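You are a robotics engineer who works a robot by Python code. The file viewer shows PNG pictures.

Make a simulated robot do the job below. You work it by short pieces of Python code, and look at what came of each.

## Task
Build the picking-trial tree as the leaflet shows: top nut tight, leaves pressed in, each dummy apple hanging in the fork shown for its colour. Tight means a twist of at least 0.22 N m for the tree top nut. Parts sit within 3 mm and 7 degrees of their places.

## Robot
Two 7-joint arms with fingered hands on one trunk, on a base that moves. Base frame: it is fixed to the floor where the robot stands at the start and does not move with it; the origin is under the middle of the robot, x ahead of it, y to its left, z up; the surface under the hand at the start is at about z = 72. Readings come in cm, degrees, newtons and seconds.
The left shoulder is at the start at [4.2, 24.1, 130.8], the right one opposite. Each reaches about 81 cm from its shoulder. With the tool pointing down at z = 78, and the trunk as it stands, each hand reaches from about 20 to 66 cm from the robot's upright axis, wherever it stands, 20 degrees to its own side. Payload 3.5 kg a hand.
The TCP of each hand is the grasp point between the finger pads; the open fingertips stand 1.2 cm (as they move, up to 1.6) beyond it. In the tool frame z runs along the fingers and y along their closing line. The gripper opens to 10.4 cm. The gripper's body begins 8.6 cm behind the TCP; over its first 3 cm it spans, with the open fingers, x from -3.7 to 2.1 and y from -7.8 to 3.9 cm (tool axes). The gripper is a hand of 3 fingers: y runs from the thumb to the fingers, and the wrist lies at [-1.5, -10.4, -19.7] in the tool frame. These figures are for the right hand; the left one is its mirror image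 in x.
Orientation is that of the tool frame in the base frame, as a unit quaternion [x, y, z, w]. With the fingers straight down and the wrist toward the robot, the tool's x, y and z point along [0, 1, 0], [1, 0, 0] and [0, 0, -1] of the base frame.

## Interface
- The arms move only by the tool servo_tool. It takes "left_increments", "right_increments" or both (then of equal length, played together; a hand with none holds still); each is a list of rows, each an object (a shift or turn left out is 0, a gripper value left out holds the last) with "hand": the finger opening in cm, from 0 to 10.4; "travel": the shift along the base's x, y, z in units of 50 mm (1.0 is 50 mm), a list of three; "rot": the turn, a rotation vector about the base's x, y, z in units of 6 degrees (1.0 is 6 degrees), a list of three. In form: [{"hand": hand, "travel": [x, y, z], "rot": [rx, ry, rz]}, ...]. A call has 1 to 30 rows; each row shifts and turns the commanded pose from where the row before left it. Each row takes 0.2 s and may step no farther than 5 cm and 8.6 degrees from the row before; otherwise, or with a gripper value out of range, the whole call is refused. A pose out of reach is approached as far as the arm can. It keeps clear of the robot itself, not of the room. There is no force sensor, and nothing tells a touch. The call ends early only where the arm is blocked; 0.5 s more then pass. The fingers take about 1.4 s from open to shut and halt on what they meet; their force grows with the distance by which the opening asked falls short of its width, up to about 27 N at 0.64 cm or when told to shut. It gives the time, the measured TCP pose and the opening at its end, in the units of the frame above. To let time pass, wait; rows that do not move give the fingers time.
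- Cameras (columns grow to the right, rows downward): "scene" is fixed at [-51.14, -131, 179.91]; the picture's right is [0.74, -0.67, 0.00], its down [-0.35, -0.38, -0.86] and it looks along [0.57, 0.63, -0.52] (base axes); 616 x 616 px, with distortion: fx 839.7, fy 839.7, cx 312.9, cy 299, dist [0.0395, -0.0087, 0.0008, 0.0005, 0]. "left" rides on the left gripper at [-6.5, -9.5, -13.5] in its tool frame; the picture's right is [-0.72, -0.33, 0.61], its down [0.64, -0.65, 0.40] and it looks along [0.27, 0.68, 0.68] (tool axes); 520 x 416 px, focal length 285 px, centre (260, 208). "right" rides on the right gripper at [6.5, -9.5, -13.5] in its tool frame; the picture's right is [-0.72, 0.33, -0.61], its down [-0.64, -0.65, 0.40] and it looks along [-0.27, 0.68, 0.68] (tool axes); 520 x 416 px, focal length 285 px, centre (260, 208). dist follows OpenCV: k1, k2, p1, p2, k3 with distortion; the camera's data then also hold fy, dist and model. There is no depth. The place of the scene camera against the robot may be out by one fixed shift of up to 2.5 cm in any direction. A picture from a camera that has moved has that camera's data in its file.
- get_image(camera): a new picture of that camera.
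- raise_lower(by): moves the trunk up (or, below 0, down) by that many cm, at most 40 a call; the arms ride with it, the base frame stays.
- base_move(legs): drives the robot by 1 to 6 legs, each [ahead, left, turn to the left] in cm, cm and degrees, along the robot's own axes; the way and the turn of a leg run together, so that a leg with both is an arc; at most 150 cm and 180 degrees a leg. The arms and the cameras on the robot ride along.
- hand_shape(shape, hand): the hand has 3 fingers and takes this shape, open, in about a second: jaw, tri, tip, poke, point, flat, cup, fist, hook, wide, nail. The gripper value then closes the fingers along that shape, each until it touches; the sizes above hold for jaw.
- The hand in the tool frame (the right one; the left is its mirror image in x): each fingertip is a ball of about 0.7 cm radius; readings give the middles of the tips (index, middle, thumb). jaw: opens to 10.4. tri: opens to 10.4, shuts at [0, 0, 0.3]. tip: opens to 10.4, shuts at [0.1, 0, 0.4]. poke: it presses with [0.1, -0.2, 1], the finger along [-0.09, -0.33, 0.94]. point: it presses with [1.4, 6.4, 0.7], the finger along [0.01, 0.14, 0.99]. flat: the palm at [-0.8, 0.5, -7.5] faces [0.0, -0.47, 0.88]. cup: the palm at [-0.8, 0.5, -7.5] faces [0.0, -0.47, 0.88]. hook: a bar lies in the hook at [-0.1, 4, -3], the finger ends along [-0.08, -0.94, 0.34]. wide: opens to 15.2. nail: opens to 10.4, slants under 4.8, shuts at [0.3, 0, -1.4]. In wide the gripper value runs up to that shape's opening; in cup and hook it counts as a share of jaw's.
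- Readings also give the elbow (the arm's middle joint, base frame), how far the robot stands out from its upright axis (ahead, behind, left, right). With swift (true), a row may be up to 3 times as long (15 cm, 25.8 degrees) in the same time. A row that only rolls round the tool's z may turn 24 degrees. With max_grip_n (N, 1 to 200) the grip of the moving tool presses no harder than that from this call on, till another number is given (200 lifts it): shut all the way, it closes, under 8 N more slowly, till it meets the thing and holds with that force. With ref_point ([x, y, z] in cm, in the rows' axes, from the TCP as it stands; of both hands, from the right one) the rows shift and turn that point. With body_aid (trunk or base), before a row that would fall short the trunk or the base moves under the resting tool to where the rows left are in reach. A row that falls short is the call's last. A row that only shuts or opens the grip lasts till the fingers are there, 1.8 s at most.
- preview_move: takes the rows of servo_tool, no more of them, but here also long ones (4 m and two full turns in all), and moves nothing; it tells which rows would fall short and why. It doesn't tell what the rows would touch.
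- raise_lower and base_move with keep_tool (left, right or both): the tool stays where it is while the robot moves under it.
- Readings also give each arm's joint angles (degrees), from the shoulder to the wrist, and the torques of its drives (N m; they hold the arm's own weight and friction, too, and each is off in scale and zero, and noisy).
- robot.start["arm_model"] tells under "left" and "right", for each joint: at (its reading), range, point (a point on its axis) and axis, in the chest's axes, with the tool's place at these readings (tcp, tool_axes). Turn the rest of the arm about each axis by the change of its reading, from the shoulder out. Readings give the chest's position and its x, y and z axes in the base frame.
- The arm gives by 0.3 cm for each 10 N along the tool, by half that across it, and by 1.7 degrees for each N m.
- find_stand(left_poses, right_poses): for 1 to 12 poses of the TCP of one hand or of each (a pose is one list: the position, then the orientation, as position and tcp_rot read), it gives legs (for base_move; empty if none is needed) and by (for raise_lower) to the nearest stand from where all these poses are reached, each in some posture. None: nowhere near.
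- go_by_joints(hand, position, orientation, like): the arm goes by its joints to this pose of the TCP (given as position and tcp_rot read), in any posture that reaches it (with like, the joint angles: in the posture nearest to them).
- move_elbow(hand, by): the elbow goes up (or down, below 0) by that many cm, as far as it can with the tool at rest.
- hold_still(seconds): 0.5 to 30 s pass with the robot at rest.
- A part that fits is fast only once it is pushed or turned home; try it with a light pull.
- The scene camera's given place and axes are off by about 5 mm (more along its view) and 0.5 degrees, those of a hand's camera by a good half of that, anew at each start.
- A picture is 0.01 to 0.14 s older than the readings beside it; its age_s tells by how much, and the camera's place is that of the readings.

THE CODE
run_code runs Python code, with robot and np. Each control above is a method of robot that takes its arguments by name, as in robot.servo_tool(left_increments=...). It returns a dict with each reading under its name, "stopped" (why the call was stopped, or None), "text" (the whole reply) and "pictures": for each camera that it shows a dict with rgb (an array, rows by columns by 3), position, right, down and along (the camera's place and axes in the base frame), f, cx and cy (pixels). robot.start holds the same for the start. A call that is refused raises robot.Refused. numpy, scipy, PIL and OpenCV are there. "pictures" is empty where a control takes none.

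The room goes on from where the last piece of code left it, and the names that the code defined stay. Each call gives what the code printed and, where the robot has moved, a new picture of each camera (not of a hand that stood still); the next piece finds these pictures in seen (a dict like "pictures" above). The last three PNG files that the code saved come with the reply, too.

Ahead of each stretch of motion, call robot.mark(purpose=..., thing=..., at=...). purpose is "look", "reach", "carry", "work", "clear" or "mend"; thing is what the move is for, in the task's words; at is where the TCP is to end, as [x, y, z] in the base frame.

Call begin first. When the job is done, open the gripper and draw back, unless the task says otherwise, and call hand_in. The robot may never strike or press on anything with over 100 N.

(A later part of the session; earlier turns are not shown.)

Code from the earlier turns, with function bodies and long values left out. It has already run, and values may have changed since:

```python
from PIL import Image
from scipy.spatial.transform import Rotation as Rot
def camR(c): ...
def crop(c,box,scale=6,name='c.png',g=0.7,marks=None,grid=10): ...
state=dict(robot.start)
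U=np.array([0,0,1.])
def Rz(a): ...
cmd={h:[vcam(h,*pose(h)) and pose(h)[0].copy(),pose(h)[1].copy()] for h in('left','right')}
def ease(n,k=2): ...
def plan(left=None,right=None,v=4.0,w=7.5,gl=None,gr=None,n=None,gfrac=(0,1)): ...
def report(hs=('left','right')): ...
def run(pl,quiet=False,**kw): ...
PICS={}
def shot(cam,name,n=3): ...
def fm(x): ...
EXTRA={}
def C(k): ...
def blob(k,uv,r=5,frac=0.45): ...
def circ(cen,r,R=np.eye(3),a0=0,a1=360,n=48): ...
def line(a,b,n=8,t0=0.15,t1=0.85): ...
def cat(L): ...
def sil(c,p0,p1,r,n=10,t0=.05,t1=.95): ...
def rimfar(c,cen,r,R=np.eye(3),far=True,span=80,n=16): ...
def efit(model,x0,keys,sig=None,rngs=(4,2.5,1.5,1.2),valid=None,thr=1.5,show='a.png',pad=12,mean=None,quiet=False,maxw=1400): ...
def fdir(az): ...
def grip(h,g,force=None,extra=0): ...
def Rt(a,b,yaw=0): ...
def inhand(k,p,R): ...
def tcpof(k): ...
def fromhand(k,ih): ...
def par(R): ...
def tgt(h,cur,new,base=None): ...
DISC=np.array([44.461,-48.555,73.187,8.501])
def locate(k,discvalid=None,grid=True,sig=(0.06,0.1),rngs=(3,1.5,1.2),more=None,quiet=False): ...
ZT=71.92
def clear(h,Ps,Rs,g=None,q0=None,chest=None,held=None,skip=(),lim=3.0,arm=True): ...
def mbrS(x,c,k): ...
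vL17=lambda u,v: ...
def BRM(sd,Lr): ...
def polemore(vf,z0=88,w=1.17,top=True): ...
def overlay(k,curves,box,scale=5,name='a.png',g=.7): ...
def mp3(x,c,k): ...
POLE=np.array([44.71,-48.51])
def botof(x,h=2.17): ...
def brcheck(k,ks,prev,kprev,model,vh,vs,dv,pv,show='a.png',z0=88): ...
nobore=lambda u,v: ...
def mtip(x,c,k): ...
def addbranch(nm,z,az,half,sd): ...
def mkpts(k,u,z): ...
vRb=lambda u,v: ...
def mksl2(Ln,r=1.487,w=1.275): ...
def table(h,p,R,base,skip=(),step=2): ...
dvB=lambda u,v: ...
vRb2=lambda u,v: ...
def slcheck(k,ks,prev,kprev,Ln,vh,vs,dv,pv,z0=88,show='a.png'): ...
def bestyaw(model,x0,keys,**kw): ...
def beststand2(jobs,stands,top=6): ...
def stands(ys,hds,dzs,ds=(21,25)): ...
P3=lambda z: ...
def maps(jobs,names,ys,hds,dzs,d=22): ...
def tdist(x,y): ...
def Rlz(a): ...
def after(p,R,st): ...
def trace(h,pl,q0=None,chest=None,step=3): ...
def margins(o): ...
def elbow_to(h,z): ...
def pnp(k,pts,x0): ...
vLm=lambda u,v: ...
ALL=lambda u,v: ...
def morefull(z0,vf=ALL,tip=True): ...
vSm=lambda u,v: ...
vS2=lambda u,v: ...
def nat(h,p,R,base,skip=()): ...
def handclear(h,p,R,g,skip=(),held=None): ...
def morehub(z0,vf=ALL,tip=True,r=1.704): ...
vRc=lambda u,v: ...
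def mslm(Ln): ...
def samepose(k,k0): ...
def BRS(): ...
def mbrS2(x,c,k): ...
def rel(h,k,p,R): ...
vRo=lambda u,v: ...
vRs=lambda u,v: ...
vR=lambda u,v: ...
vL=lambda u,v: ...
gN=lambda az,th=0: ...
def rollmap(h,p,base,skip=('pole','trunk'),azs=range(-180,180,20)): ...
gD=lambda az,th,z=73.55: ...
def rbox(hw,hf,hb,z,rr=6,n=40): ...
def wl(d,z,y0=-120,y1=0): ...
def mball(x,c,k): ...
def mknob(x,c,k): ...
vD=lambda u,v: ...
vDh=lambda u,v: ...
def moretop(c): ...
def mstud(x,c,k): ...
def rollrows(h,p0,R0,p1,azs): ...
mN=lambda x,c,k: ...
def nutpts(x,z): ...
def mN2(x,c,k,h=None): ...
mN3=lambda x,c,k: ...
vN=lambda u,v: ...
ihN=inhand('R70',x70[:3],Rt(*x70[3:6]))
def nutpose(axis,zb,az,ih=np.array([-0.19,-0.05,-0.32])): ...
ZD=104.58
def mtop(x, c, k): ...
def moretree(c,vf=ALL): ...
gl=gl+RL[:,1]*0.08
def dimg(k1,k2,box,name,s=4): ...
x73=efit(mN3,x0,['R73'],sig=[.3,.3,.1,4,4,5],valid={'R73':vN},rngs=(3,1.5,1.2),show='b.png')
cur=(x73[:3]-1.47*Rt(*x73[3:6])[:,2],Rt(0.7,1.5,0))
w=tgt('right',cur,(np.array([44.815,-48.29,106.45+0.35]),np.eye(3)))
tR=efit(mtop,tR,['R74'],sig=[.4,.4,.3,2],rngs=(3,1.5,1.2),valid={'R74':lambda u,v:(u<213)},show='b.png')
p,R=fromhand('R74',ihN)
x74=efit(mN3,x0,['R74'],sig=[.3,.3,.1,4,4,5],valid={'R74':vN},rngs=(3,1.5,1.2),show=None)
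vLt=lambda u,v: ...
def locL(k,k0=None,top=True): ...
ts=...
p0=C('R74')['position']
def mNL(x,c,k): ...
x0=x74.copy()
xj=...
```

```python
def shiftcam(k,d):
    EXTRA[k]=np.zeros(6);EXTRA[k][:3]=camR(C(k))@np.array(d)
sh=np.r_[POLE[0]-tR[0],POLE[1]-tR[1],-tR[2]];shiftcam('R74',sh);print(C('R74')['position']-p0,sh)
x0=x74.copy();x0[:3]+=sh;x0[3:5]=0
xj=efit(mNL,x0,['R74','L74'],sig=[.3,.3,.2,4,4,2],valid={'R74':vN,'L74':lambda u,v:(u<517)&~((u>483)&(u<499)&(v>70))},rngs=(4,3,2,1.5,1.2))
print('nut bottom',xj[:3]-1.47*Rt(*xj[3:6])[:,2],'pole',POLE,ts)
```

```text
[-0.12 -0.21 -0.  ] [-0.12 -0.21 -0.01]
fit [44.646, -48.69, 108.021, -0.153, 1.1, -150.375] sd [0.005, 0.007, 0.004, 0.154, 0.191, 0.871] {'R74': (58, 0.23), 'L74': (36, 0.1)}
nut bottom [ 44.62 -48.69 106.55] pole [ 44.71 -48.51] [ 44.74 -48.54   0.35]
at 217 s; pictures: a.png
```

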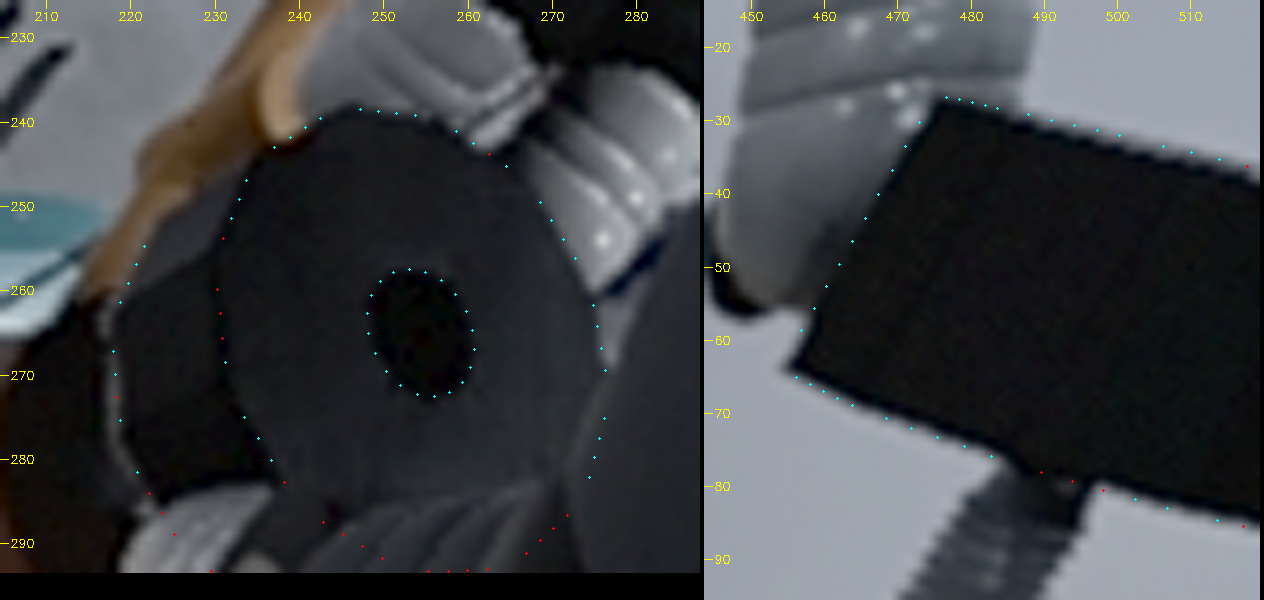

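```python
cur=(np.array([44.635,-48.655,106.55]),Rt(-0.1,1.0,0));base0=[c.copy() for c in cmd['right']]
w=[tgt('right',cur,(np.array([44.725,-48.525,z]),np.eye(3)),base0) for z in (106.5,106.05)]
run(plan(right=w,v=0.25))
def nutmeas(n,x0,show='a.png',vR=vN):
    kl,kr='L%d'%n,'R%d'%n;shot('left',kl);shot('right',kr);locL(kl,'L74',top=False)
    return kl,kr
nutmeas(75,xj)
def mNLo(x,c,k): return mNL(x,c,'L')
xl_=efit(mNLo,xj+np.array([.09,.13,-.4,0,-1,0]),['L75'],sig=[.1,.1,.5,2,2,1],valid={'L75':lambda u,v:(u<517)&~((u>480)&(u<497)&(v>70))},rngs=(6,3,2,1.5,1.2),show=None)
print('bottom',xl_[:3]-1.47*Rt(*xl_[3:6])[:,2])
dimg('L74','L75',(420,10,520,140),'a.png',6)
dimg('R74','R75',(190,220,290,310),'b.png',6)
print(state['right_joint torques'])
```

```text
right read [ 45.07 -48.26 107.33] read-cmd [ 0.08 -0.   -0.02] rot err [ 0.34  0.18 -0.  ] gap 2.82 q [71.1, 19.4, -96.9, 62.5, 95.7, -104.0, -150.7] elbow [55.35, -60.42, 136.77]
locate L75 [-0.2  -0.03 -0.2   0.14 -0.02 -0.08] [222, 34, 12, 6, 14, 14] med 0.08
fit [44.635, -48.508, 107.593, 0.29, -0.578, -150.58] sd [0.067, 0.063, 0.011, 0.237, 0.203, 0.919] {'L75': (41, 0.1)}
bottom [ 44.65 -48.5  106.12]
[12.68, 0.69, 3.49, 0.3, 0.14, -0.49, 0.09]
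at 218 s; pictures: scene, right, a.png, b.png
```

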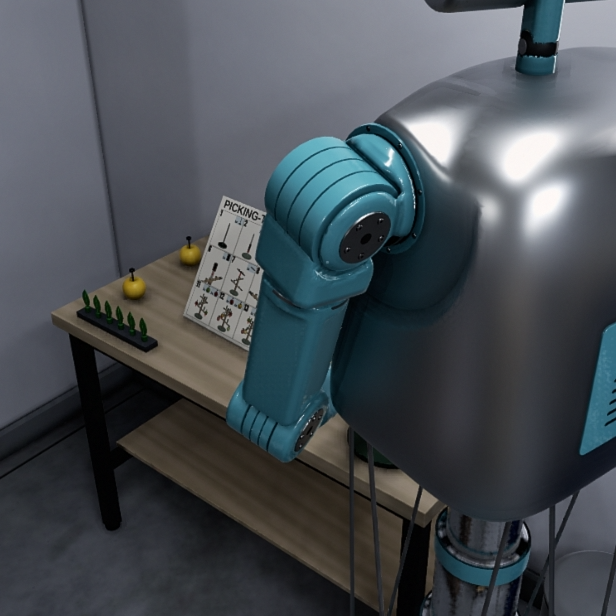

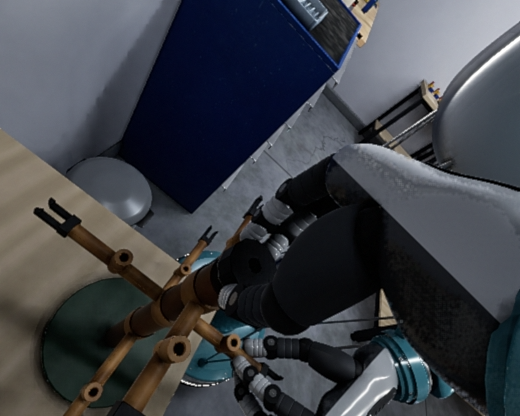

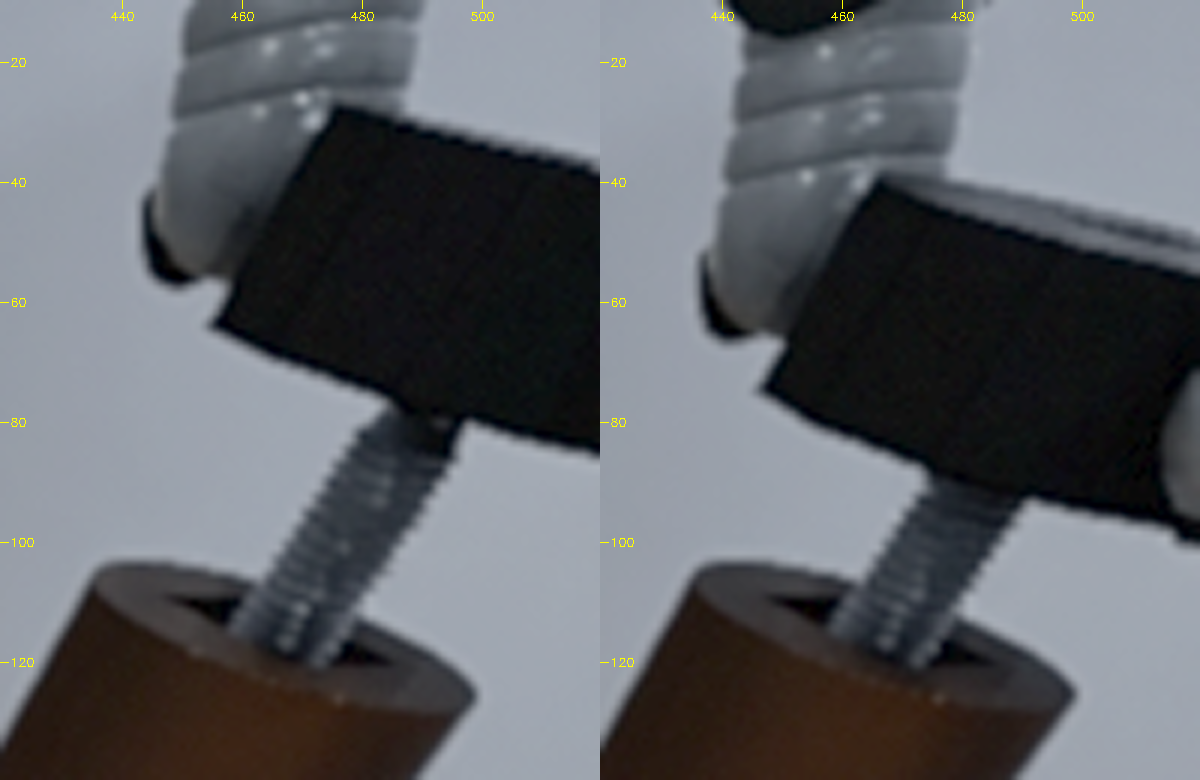

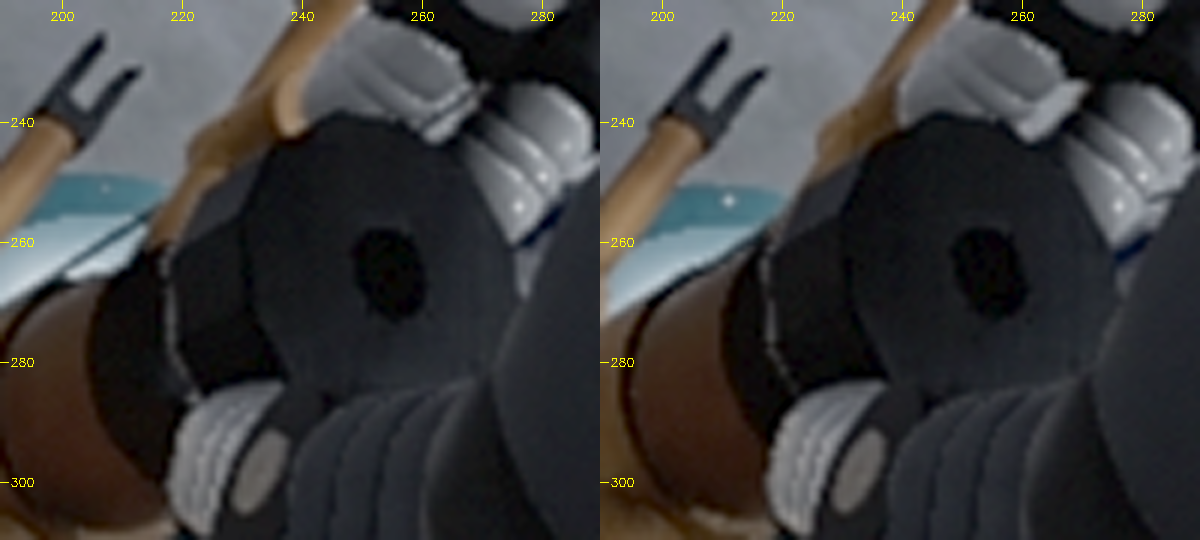

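```python
p,R=cmd['right']
run(plan(right=[(p+np.array([0.02,-0.02,-0.4]),R)],v=0.25))
nutmeas(76,xj)
xl2=efit(mNLo,xl_+np.array([0,0,-.3,0,0,0]),['L76'],sig=[.1,.1,.5,2,2,1],valid={'L76':lambda u,v:(u<505)&~((u>470)&(u<492)&(v>80))},rngs=(6,3,2,1.5,1.2),show=None)
print('bottom',xl2[:3]-1.47*Rt(*xl2[3:6])[:,2])
dimg('L75','L76',(420,10,520,140),'a.png',6)
dimg('R75','R76',(190,220,290,310),'b.png',6)
print(state['right_joint torques'],state['right_fingertips'])
```

```text
right read [ 45.05 -48.13 107.07] read-cmd [0.04 0.15 0.12] rot err [ 0.34  0.18 -0.  ] gap 2.82 q [70.7, 19.2, -97.0, 62.0, 95.4, -103.7, -151.0] elbow [55.47, -59.97, 136.88]
locate L76 [-0.2  -0.02 -0.18  0.13 -0.02 -0.08] [221, 35, 12, 6, 13, 14] med 0.08
fit [44.632, -48.542, 107.235, 0.198, -0.136, -151.007] sd [0.068, 0.063, 0.013, 0.257, 0.227, 0.914] {'L76': (37, 0.08)}
bottom [ 44.64 -48.54 105.76]
[11.93, -0.47, 3.04, 0.02, 0.06, -0.5, 0.03] [[0.68, 2.16, 0.44], [-1.1, 2.17, 0.32], [-0.03, -2.22, 0.32]]
at 219 s; pictures: scene, right, a.png, b.png
```

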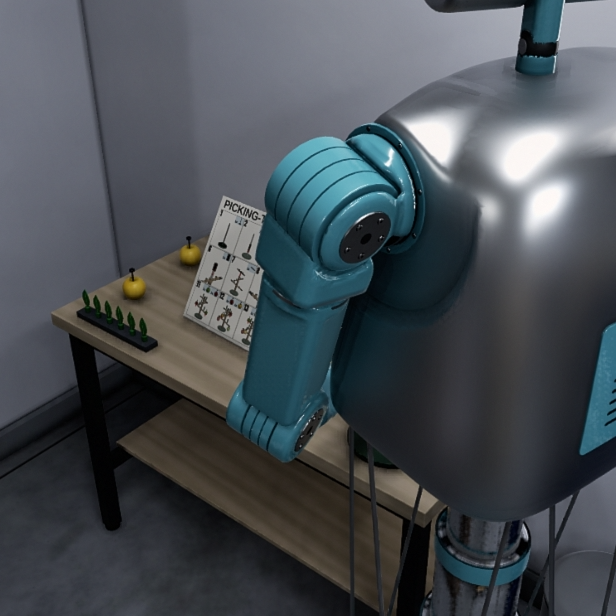

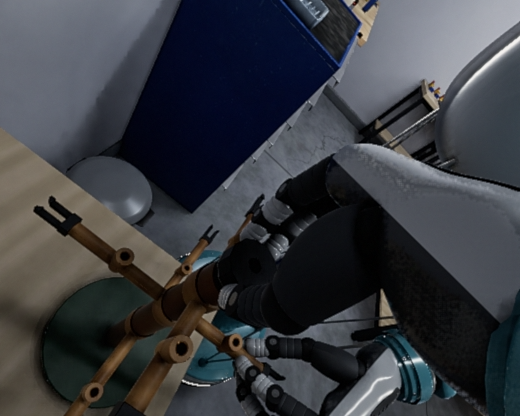

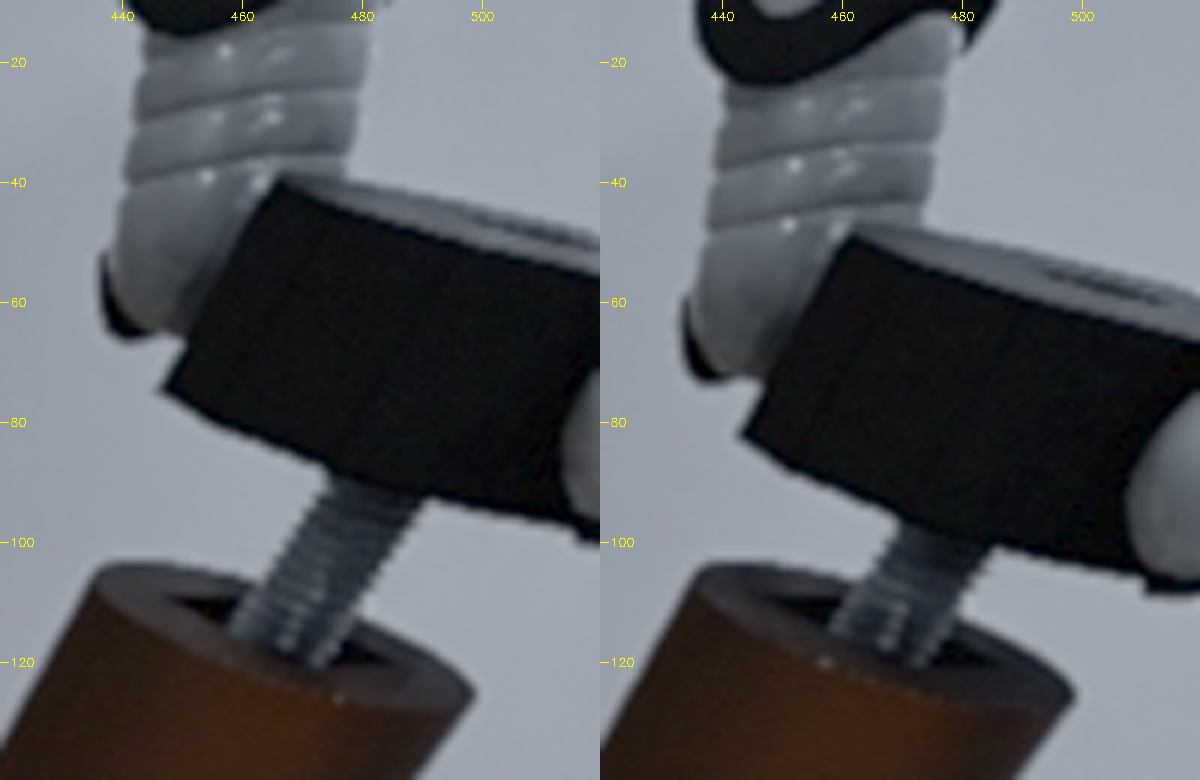

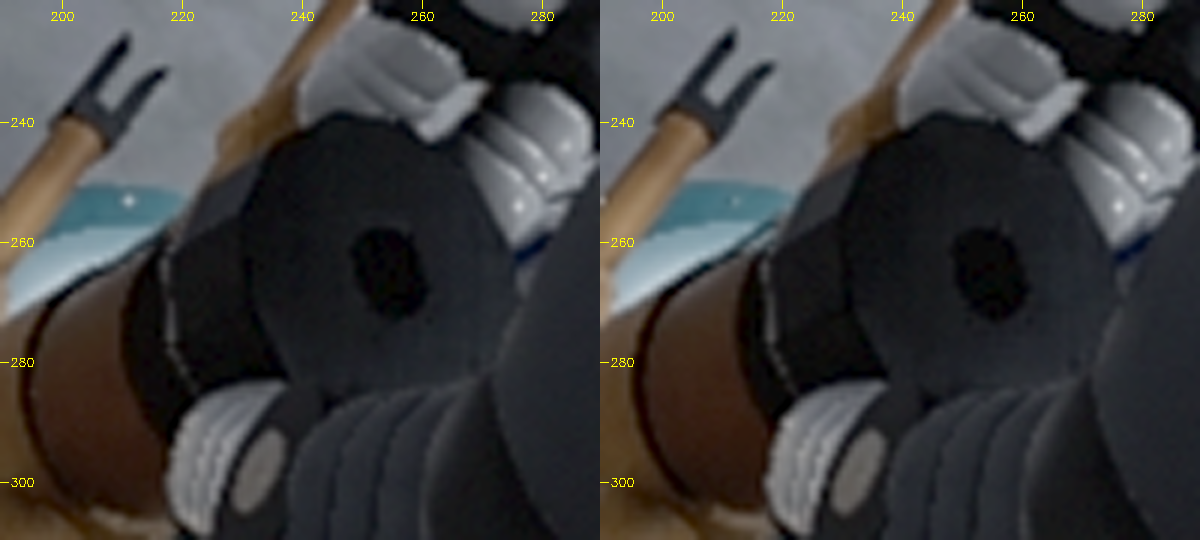

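```python
p,R=cmd['right']
run(plan(right=[(p+np.array([0,0,-0.4]),R)],v=0.25))
nutmeas(77,xj)
xl3=efit(mNLo,xl2+np.array([0,0,-.3,0,0,0]),['L77'],sig=[.1,.1,.5,2,2,1],valid={'L77':lambda u,v:(u<500)&~((u>466)&(u<490)&(v>85))},rngs=(6,3,2,1.5,1.2),show=None)
print('bottom',xl3[:3]-1.47*Rt(*xl3[3:6])[:,2])
dimg('L76','L77',(420,10,520,140),'a.png',6)
dimg('R76','R77',(190,220,290,310),'b.png',6)
print(state['right_joint torques'],state['right_fingertips'])
```

```text
right read [ 45.   -48.22 106.62] read-cmd [-0.01  0.06  0.07] rot err [ 0.21  0.4  -0.01] gap 2.82 q [70.3, 18.8, -97.1, 61.2, 95.2, -103.4, -151.4] elbow [55.07, -59.96, 136.65]
locate L77 [-0.19 -0.04 -0.18  0.14 -0.01 -0.08] [222, 34, 12, 6, 13, 14] med 0.08
fit [44.623, -48.54, 106.876, 0.061, -0.154, -151.055] sd [0.068, 0.063, 0.015, 0.284, 0.241, 0.906] {'L77': (36, 0.07)}
bottom [ 44.63 -48.54 105.41]
[11.83, -0.41, 3.22, 0.04, 0.03, -0.43, -0.01] [[0.68, 2.16, 0.44], [-1.1, 2.17, 0.32], [-0.03, -2.22, 0.32]]
at 220 s; pictures: scene, right, a.png, b.png
```

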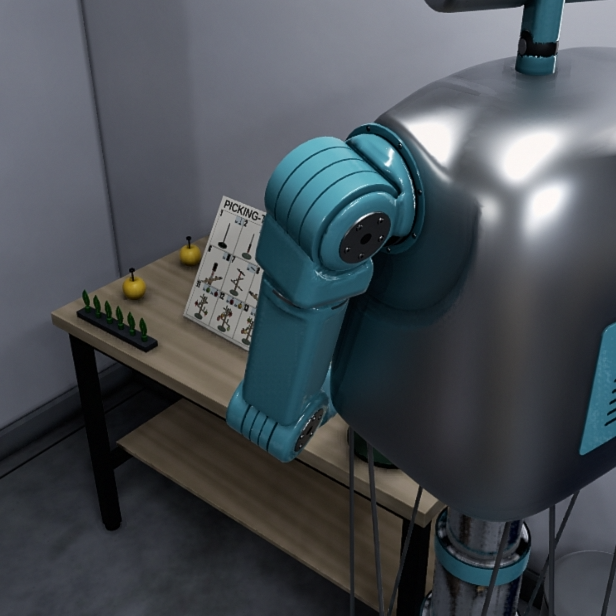

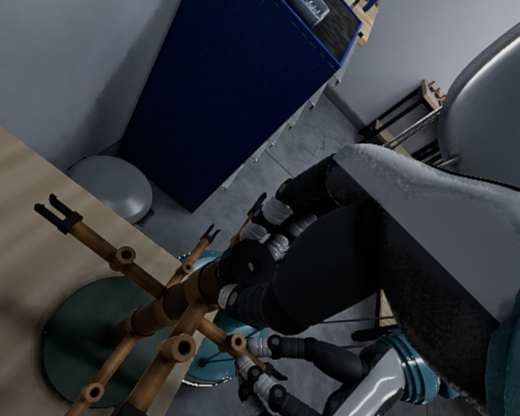

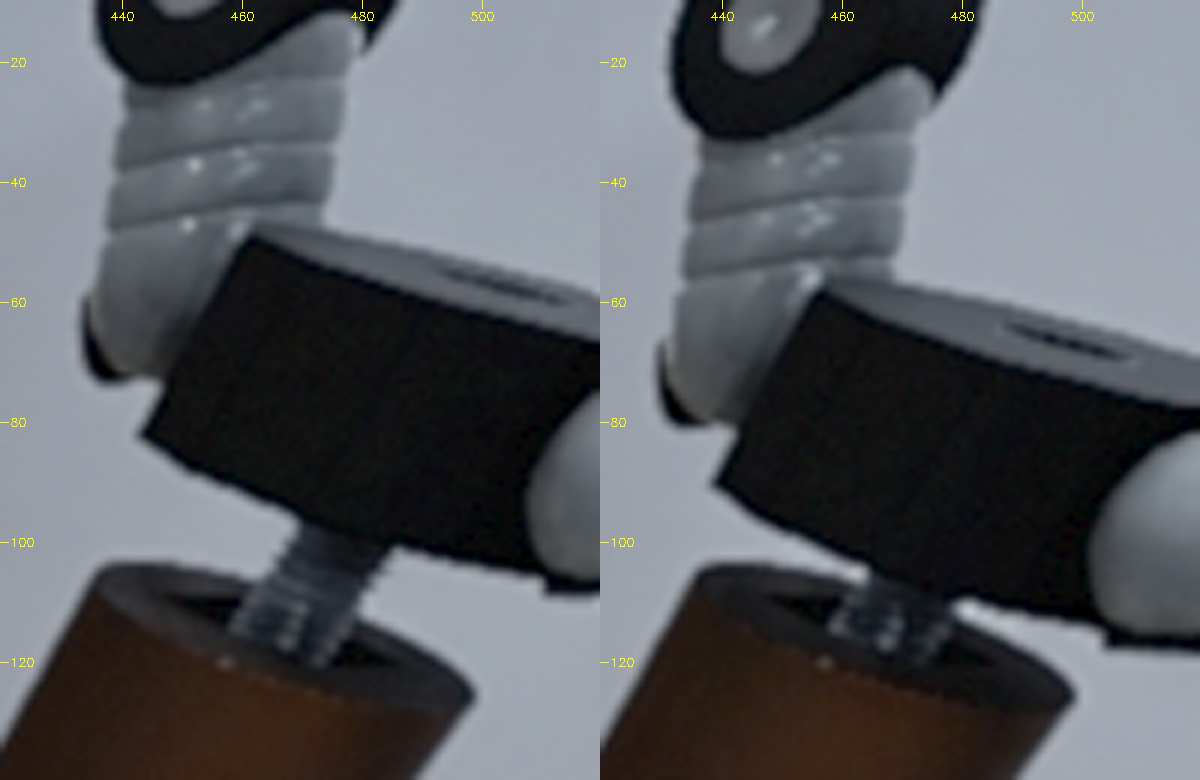

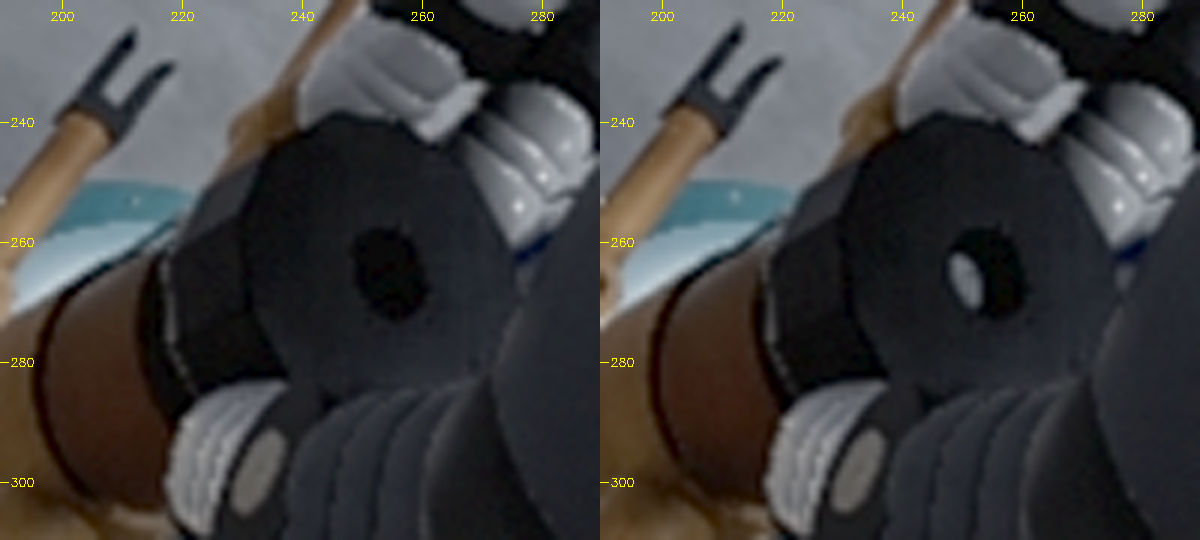

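```python
p,R=cmd['right']
run(plan(right=[(p+np.array([0,0,-0.45]),R)],v=0.25))
nutmeas(78,xj)
def mNT(x,c,k):
    # top face of the nut and its left side edge, for the left camera
    R=Rt(*x[3:6]);T=nutpts(x,0);B=nutpts(x,-1.47);d=R.T@(c['position']-np.array(x[:3]));a=np.degrees(np.arctan2(d[1],d[0]));i0=int(np.floor(a/30))
    L=[line(T[i],T[i+1],5,.15,.85) for i in range(12)]+[line(B[i%12],B[i%12+1],5,.15,.85) for i in range(i0-2,i0+3)]
    j=int(np.argmax([np.cross(np.array([*POLE,0])-c['position'],t-c['position'])[2] for t in T[:12]]));L.append(line(T[j],B[j],10,.1,.9))
    return cat(L)
xl4=efit(mNT,xl3+np.array([0,0,-.3,0,0,0]),['L78'],sig=[.1,.1,.5,2,2,1],valid={'L78':lambda u,v:(u<494)},rngs=(5,3,2,1.5,1.2),show='c.png')
print('bottom',xl4[:3]-1.47*Rt(*xl4[3:6])[:,2])
dimg('L77','L78',(420,10,520,140),'a.png',6)
dimg('R77','R78',(190,220,290,310),'b.png',6)
print(state['right_joint torques'],state['right_fingertips'])
```

```text
right read [ 45.19 -48.35 106.34] read-cmd [ 0.18 -0.07  0.24] rot err [ 0.23  0.17 -0.  ] gap 2.82 q [70.0, 18.6, -97.1, 60.5, 94.9, -103.2, -151.8] elbow [54.83, -60.07, 136.35]
locate L78 [-0.19 -0.04 -0.2   0.15 -0.01 -0.08] [218, 33, 12, 8, 13, 14] med 0.08
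fit [44.581, -48.657, 106.609, 0.269, 0.332, -151.001] sd [0.043, 0.04, 0.01, 0.207, 0.197, 0.708] {'L78': (51, 0.1)}
bottom [ 44.57 -48.65 105.14]
[10.58, -0.89, 3.03, 0.1, 0.1, 0.02, -0.06] [[0.68, 2.16, 0.44], [-1.1, 2.17, 0.32], [-0.03, -2.22, 0.32]]
at 220 s; pictures: scene, right, c.png, a.png, b.png
```

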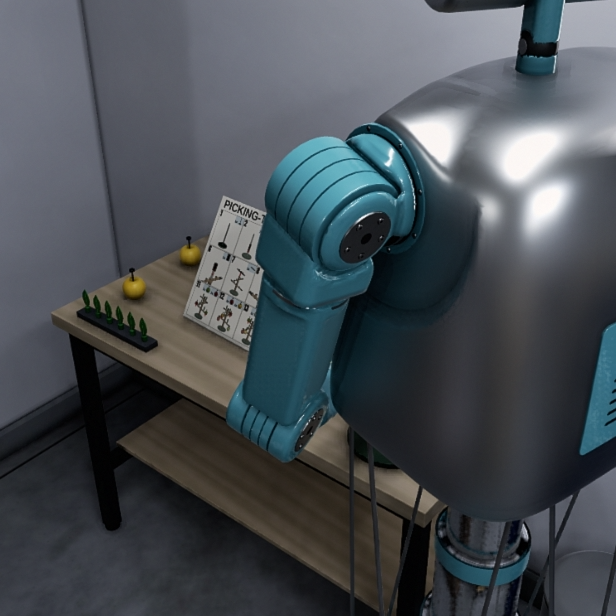

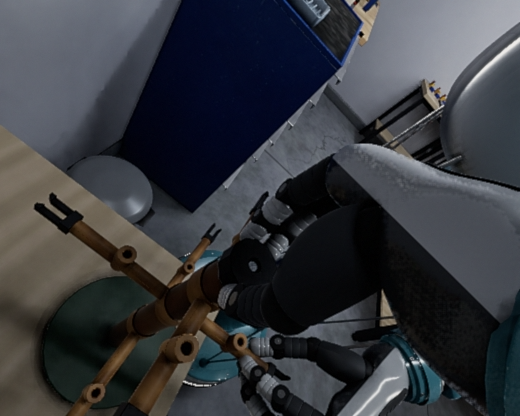

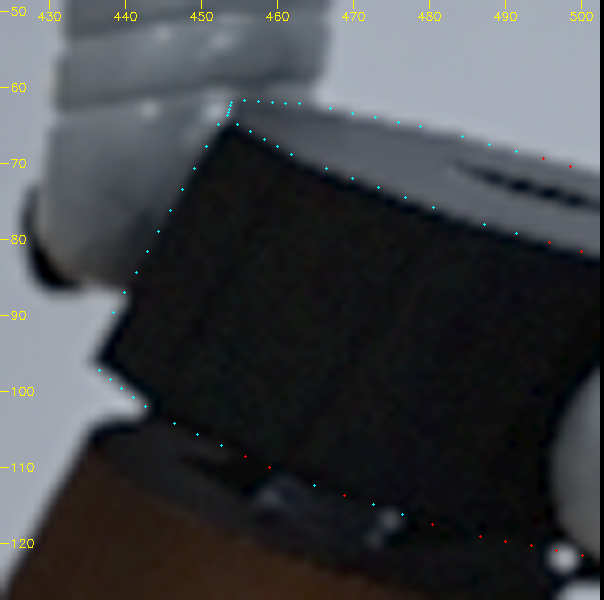

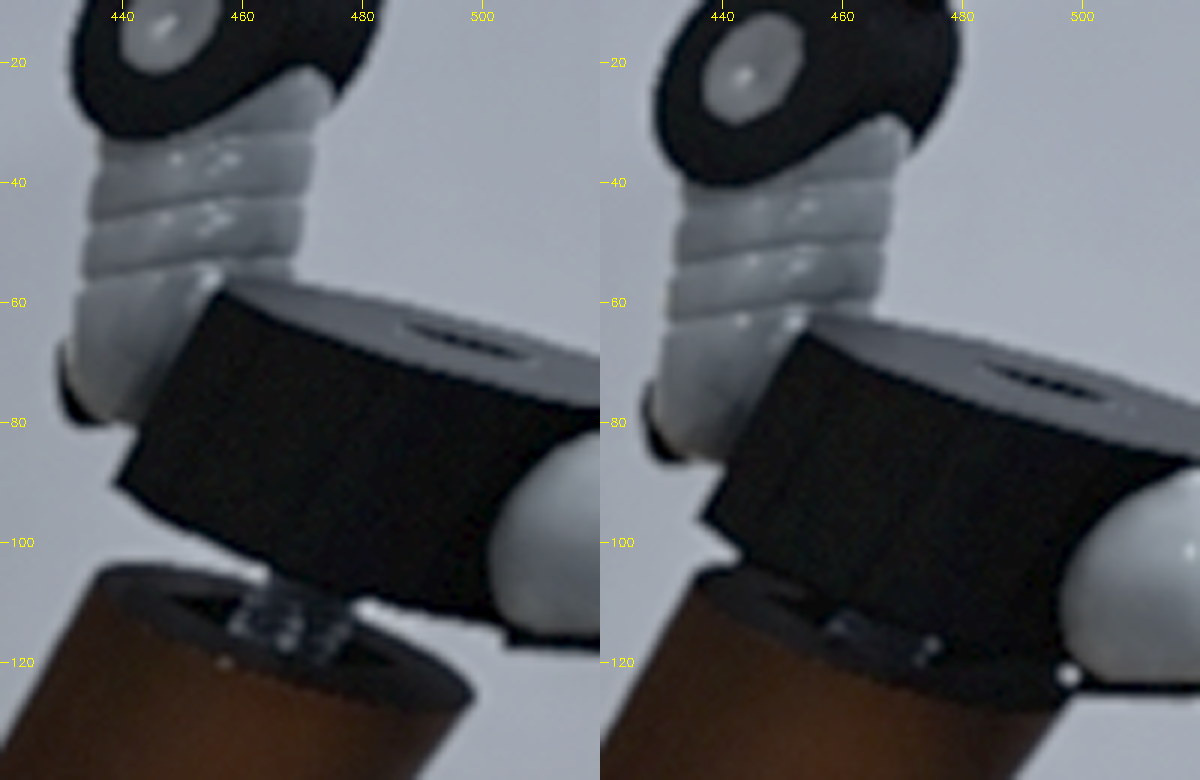

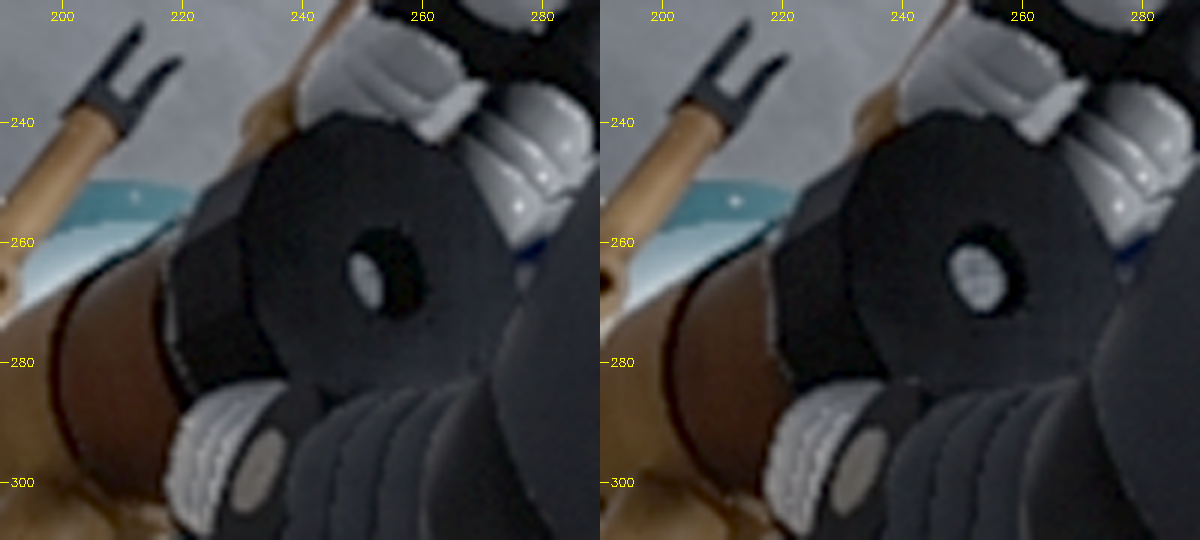

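```python
robot.mark(purpose='work',thing='tree top nut',at=[44.9,-48.4,106.0])
IHN=np.array([-0.16,0.04,0.4])
def turnplan(deg,dz=0,step=8.0,g=None,ih=IHN,shift=(0,0),Rend=None):
    p0,R0=cmd['right'];c0=p0+R0@ih;N=1
    while ease(N)[1]<abs(deg)/step: N+=1
    e=ease(N)[0];dR=np.zeros(3) if Rend is None else Rot.from_matrix((Rz(deg)@R0).T@Rend).as_rotvec()
    Rs=[Rz(deg*t)@R0@Rot.from_rotvec(dR*t).as_matrix() for t in e];Ps=[c0+np.array([*shift,dz])*t-R@ih for t,R in zip(e,Rs)]
    rows=[dict(travel=[float(x) for x in (Ps[i+1]-Ps[i])/5],rot=[float(x) for x in np.degrees(Rot.from_matrix(Rs[i+1]@Rs[i].T).as_rotvec())/6]) for i in range(N)]
    if g is not None: rows[0]['hand']=float(g)
    return {'right':dict(rows=rows,P=np.array(Ps),R=np.array(Rs),g=g)}
print(par(cmd['right'][1]@np.diag([1,-1,-1])),cmd['right'][0]+cmd['right'][1]@IHN)
pl=turnplan(-90,-0.03);print(len(pl['right']['rows']))
run(pl)
def look(n,prev,ylim=None):
    nutmeas(n,None)
    dimg('L%d'%prev,'L%d'%n,(400,30,520,190),'a.png',5)
    print('tq',state['right_joint torques'],state['left_joint torques'],state['right_fingertips'],state['t'])
look(79,78)
crop(PICS['R79'],(190,220,300,310),8,'b.png',g=.5)
```

```text
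[np.float64(-0.6001726473189269), np.float64(-2.4999438828242244), np.float64(9.992580836490125)] [ 44.88 -48.35 105.69]
14
right read [ 44.96 -48.61 106.25] read-cmd [ 0.01 -0.13  0.18] rot err [ 0.04 -0.32  0.24] gap 2.84 q [59.5, 44.0, -82.4, 79.3, 110.4, -65.6, -84.1] elbow [66.13, -68.55, 135.13]
locate L79 [-0.21 -0.16 -0.27  0.11 -0.1  -0.03] [222, 31, 12, 6, 13, 15] med 0.08
tq [9.5, 2.15, 3.94, 1.04, 0.4, 0.39, -0.06] [5.02, -3.58, 0.6, 3.27, -0.19, 0.14, -0.12] [[0.68, 2.16, 0.44], [-1.1, 2.17, 0.32], [-0.03, -2.22, 0.32]] 223.7
at 224 s; pictures: scene, right, a.png, b.png
```

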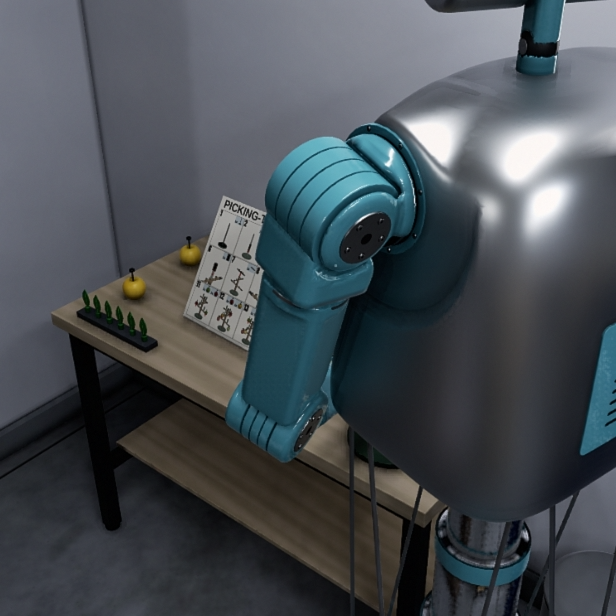

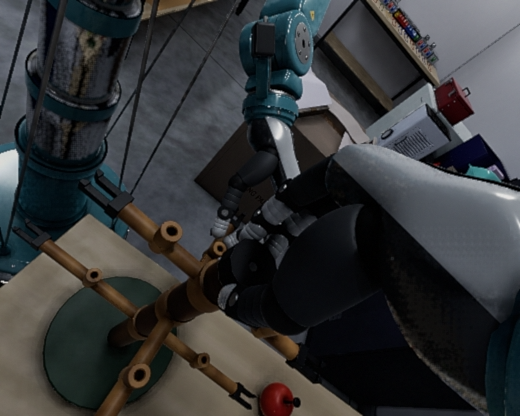

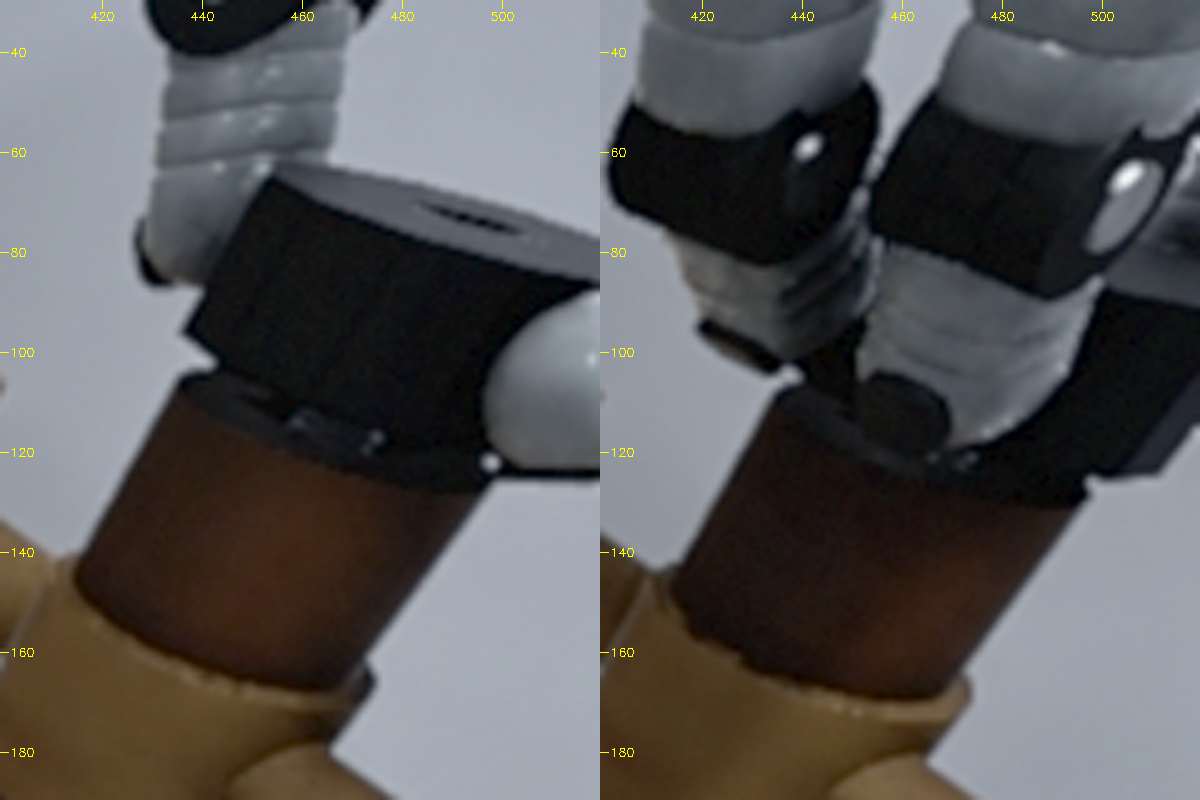

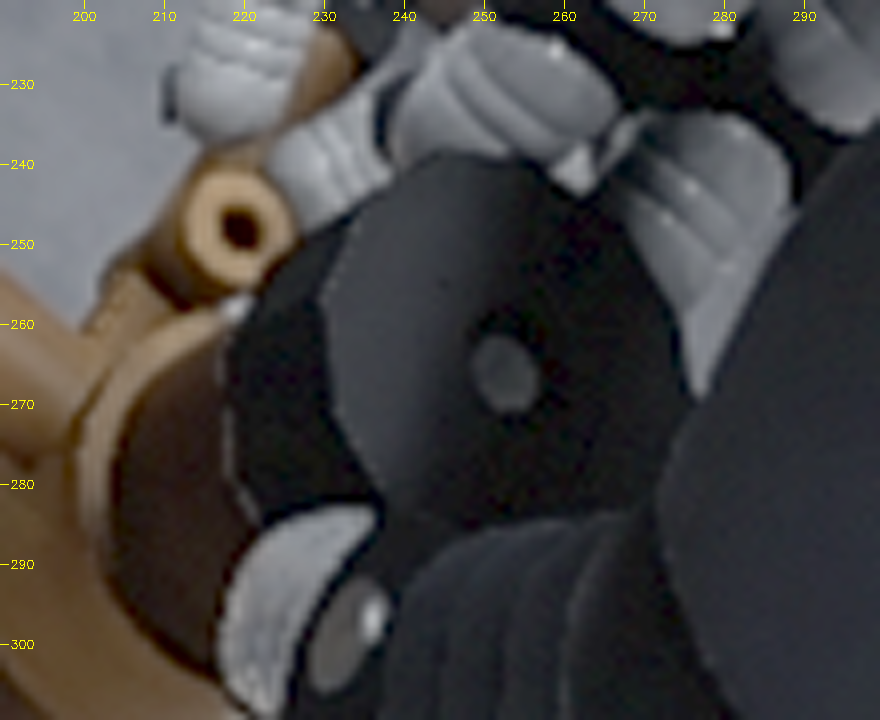

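```python
pl=turnplan(-180,-0.07)
print(robot.preview_move(right_increments=pl['right']['rows'][:30])['text'],len(pl['right']['rows']))
clear('right',pl['right']['P'],pl['right']['R'],g=3,skip=('pole','trunk'))
run(pl)
look(80,79)
crop(PICS['R80'],(190,220,300,310),8,'b.png',g=.5)
```

```text
every row is in reach
right fingertips at the last pose, as now bent (base frame): [[46.8, -47.2, 105.8], [47.3, -49.0, 105.8], [42.7, -48.6, 105.8]] 25
right clearances {('t3', 'hand'): (2.7, 14), ('t3s0', 'hand'): (2.4, 10), ('t3s1', 'hand'): (2.6, 12)} end q [  31.   20.  -56.  100.    2. -115.  119.] max ik err 2.75 elbow [ 54.86 -71.46 123.01]
right read [ 44.79 -48.33 106.29] read-cmd [-0.02 -0.12  0.29] rot err [-0.05  0.49 -0.08] gap 2.88 q [50.8, 27.8, -81.4, 100.7, 29.2, -115.0, 141.2] elbow [58.74, -66.1, 129.3]
locate L80 [-0.18 -0.26 -0.21  0.11 -0.2   0.06] [218, 31, 12, 8, 12, 15] med 0.08
tq [8.8, 1.14, 2.86, 1.54, 0.02, -0.47, -0.07] [4.57, -2.22, 0.51, 2.81, -0.22, 0.02, -0.12] [[0.58, 2.03, 0.36], [-1.03, 2.22, 0.31], [0.23, -2.25, 0.29]] 229.3
at 229 s; pictures: scene, right, a.png, b.png
```

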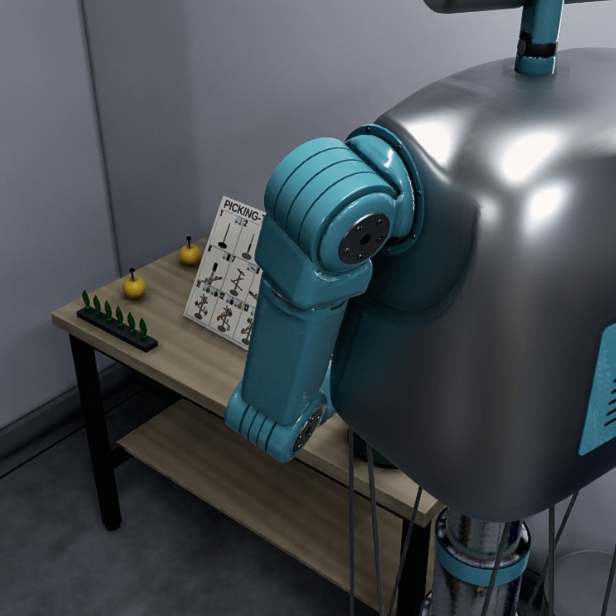

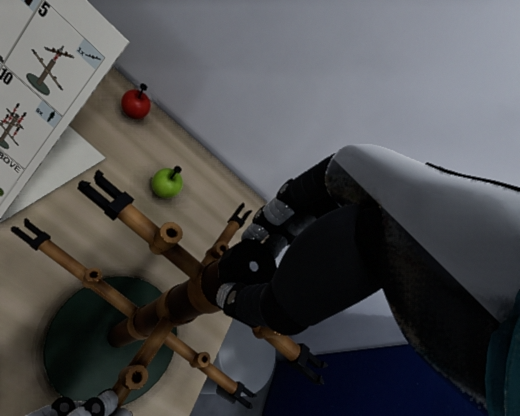

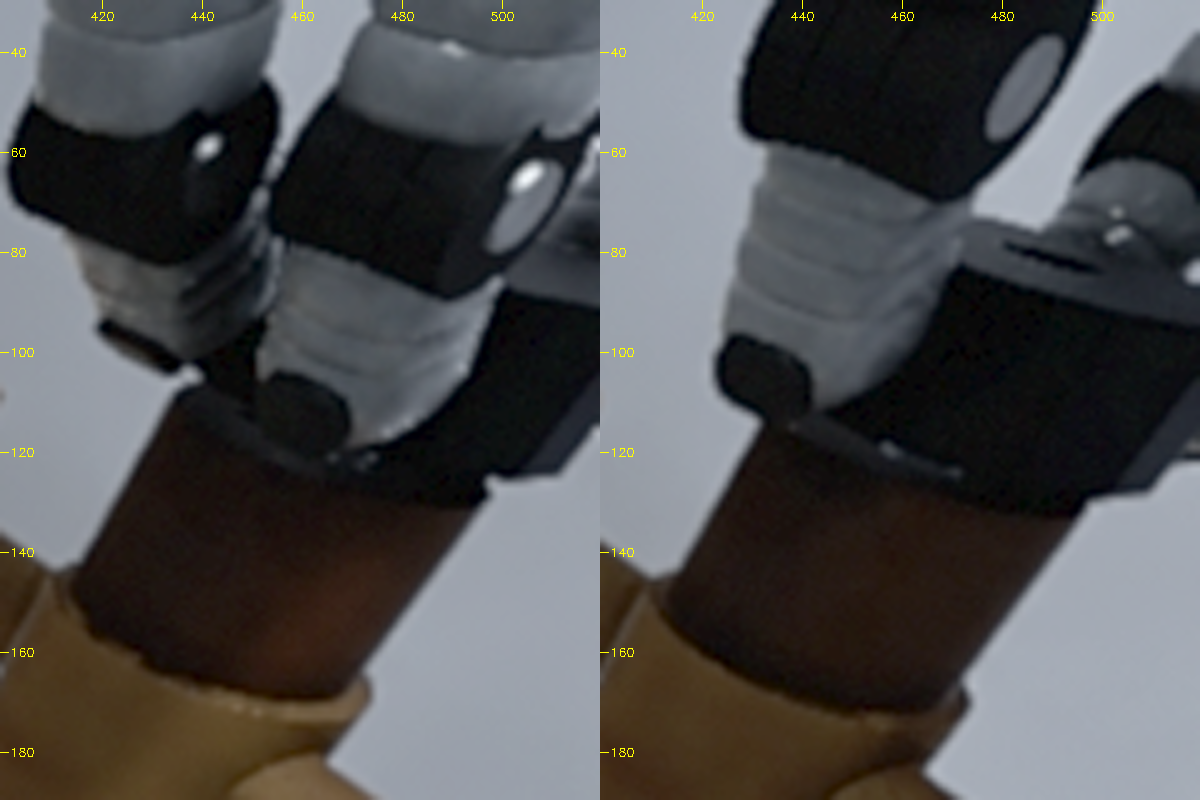

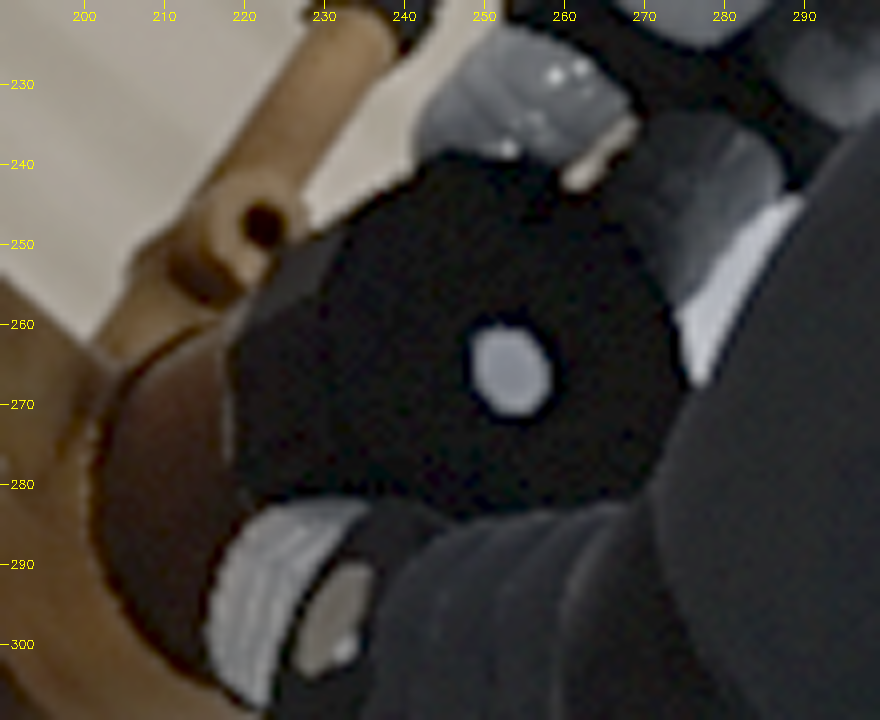

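```python
def mtree(x,c,k):
    # x: dx,dy,dz, tilt a,b about the disc centre, yaw of long branch
    R=Rt(x[3],x[4],0);o=np.array([POLE[0]+x[0],POLE[1]+x[1],ZT+x[2]]);P=lambda z,d=np.zeros(3):o+R@(U*(z-ZT)+d)
    L=[circ(P(DISC[2]),DISC[3],R,n=90),sil(c,P(74.5),P(83.5),1.487,n=10),sil(c,P(87),P(93),1.487,n=8),sil(c,P(96),P(100),1.487,n=8),sil(c,P(102.6),P(104),1.487,n=5)]
    for s in(1,-1):
        d=fdir(x[5])*s;L+=[circ(P(87.25,d*7.5),.736,R,n=14),sil(c,P(85.36,d*2.6),P(85.36,d*6),.64,n=5),sil(c,P(85.36,d*9),P(85.36,d*12.3),.64,n=5)]
    return cat(L)
def treeL(k,show=None):
    sv=EXTRA[k].copy();locate(k,None,grid=True,rngs=(1.5,1.2),sig=(.2,.3),quiet=True);e=EXTRA[k].copy()
    x=efit(mtree,[0,0,0,0,0,95],[k],sig=[.5,.5,.05,.5,.5,5],valid={k:lambda u,v:vLt(u,v)&(v<412)},rngs=(3,2,1.5,1.2),show=show,quiet=True);EXTRA[k]=sv
    print(k,'cam',e.round(2),'tree',x.round(2));return x
for k in ('L72','L74','L78','L79'): treeL(k)
treeL('L80','a.png')
for k in ('R78','R79','R80'):
    EXTRA[k]=np.zeros(6);p,R=fromhand(k,ihN);x=efit(mN3,np.r_[p,par(R)],[k],sig=[.1,.1,.05,2,2,4],valid={k:lambda u,v:(v<281)&~((abs(u-254)<9)&(abs(v-265)<10))},rngs=(2,1.5,1.2),show=None,quiet=True)
    ih=inhand(k,x[:3],Rt(*x[3:6]));print(k,ih[0],np.round(par(ih[1]@np.diag([1,-1,-1])),1),blob(k,(253,266),7) )
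```

```text
L72 cam [-0.2  -0.02 -0.09  0.09  0.01 -0.17] tree [-0.11 -0.   -0.02 -0.14  0.33 94.98]
L74 cam [-0.17 -0.01 -0.1   0.1   0.01 -0.1 ] tree [-0.12 -0.02  0.01 -0.13  0.32 95.04]
L78 cam [-0.17 -0.01 -0.1   0.09  0.   -0.12] tree [-0.15 -0.04  0.04 -0.19  0.37 95.07]
L79 cam [-0.19 -0.11 -0.16  0.03 -0.08 -0.08] tree [-0.16 -0.06  0.01 -0.26  0.46 94.99]
L80 cam [-0.15 -0.2  -0.13  0.03 -0.17  0.03] tree [-0.09 -0.03 -0.04 -0.16  0.34 94.89]
R78 [-0.18 -0.01 -0.27] [  1.3  -3.9 162.9] [255.74 266.99]
R79 [-0.2  -0.08 -0.3 ] [  0.3  -2.  160.4] [256.83 264.74]
R80 [-0.19 -0.08 -0.3 ] [  0.5  -3.5 160. ] [250.64 267.08]
at 229 s; pictures: a.png
```

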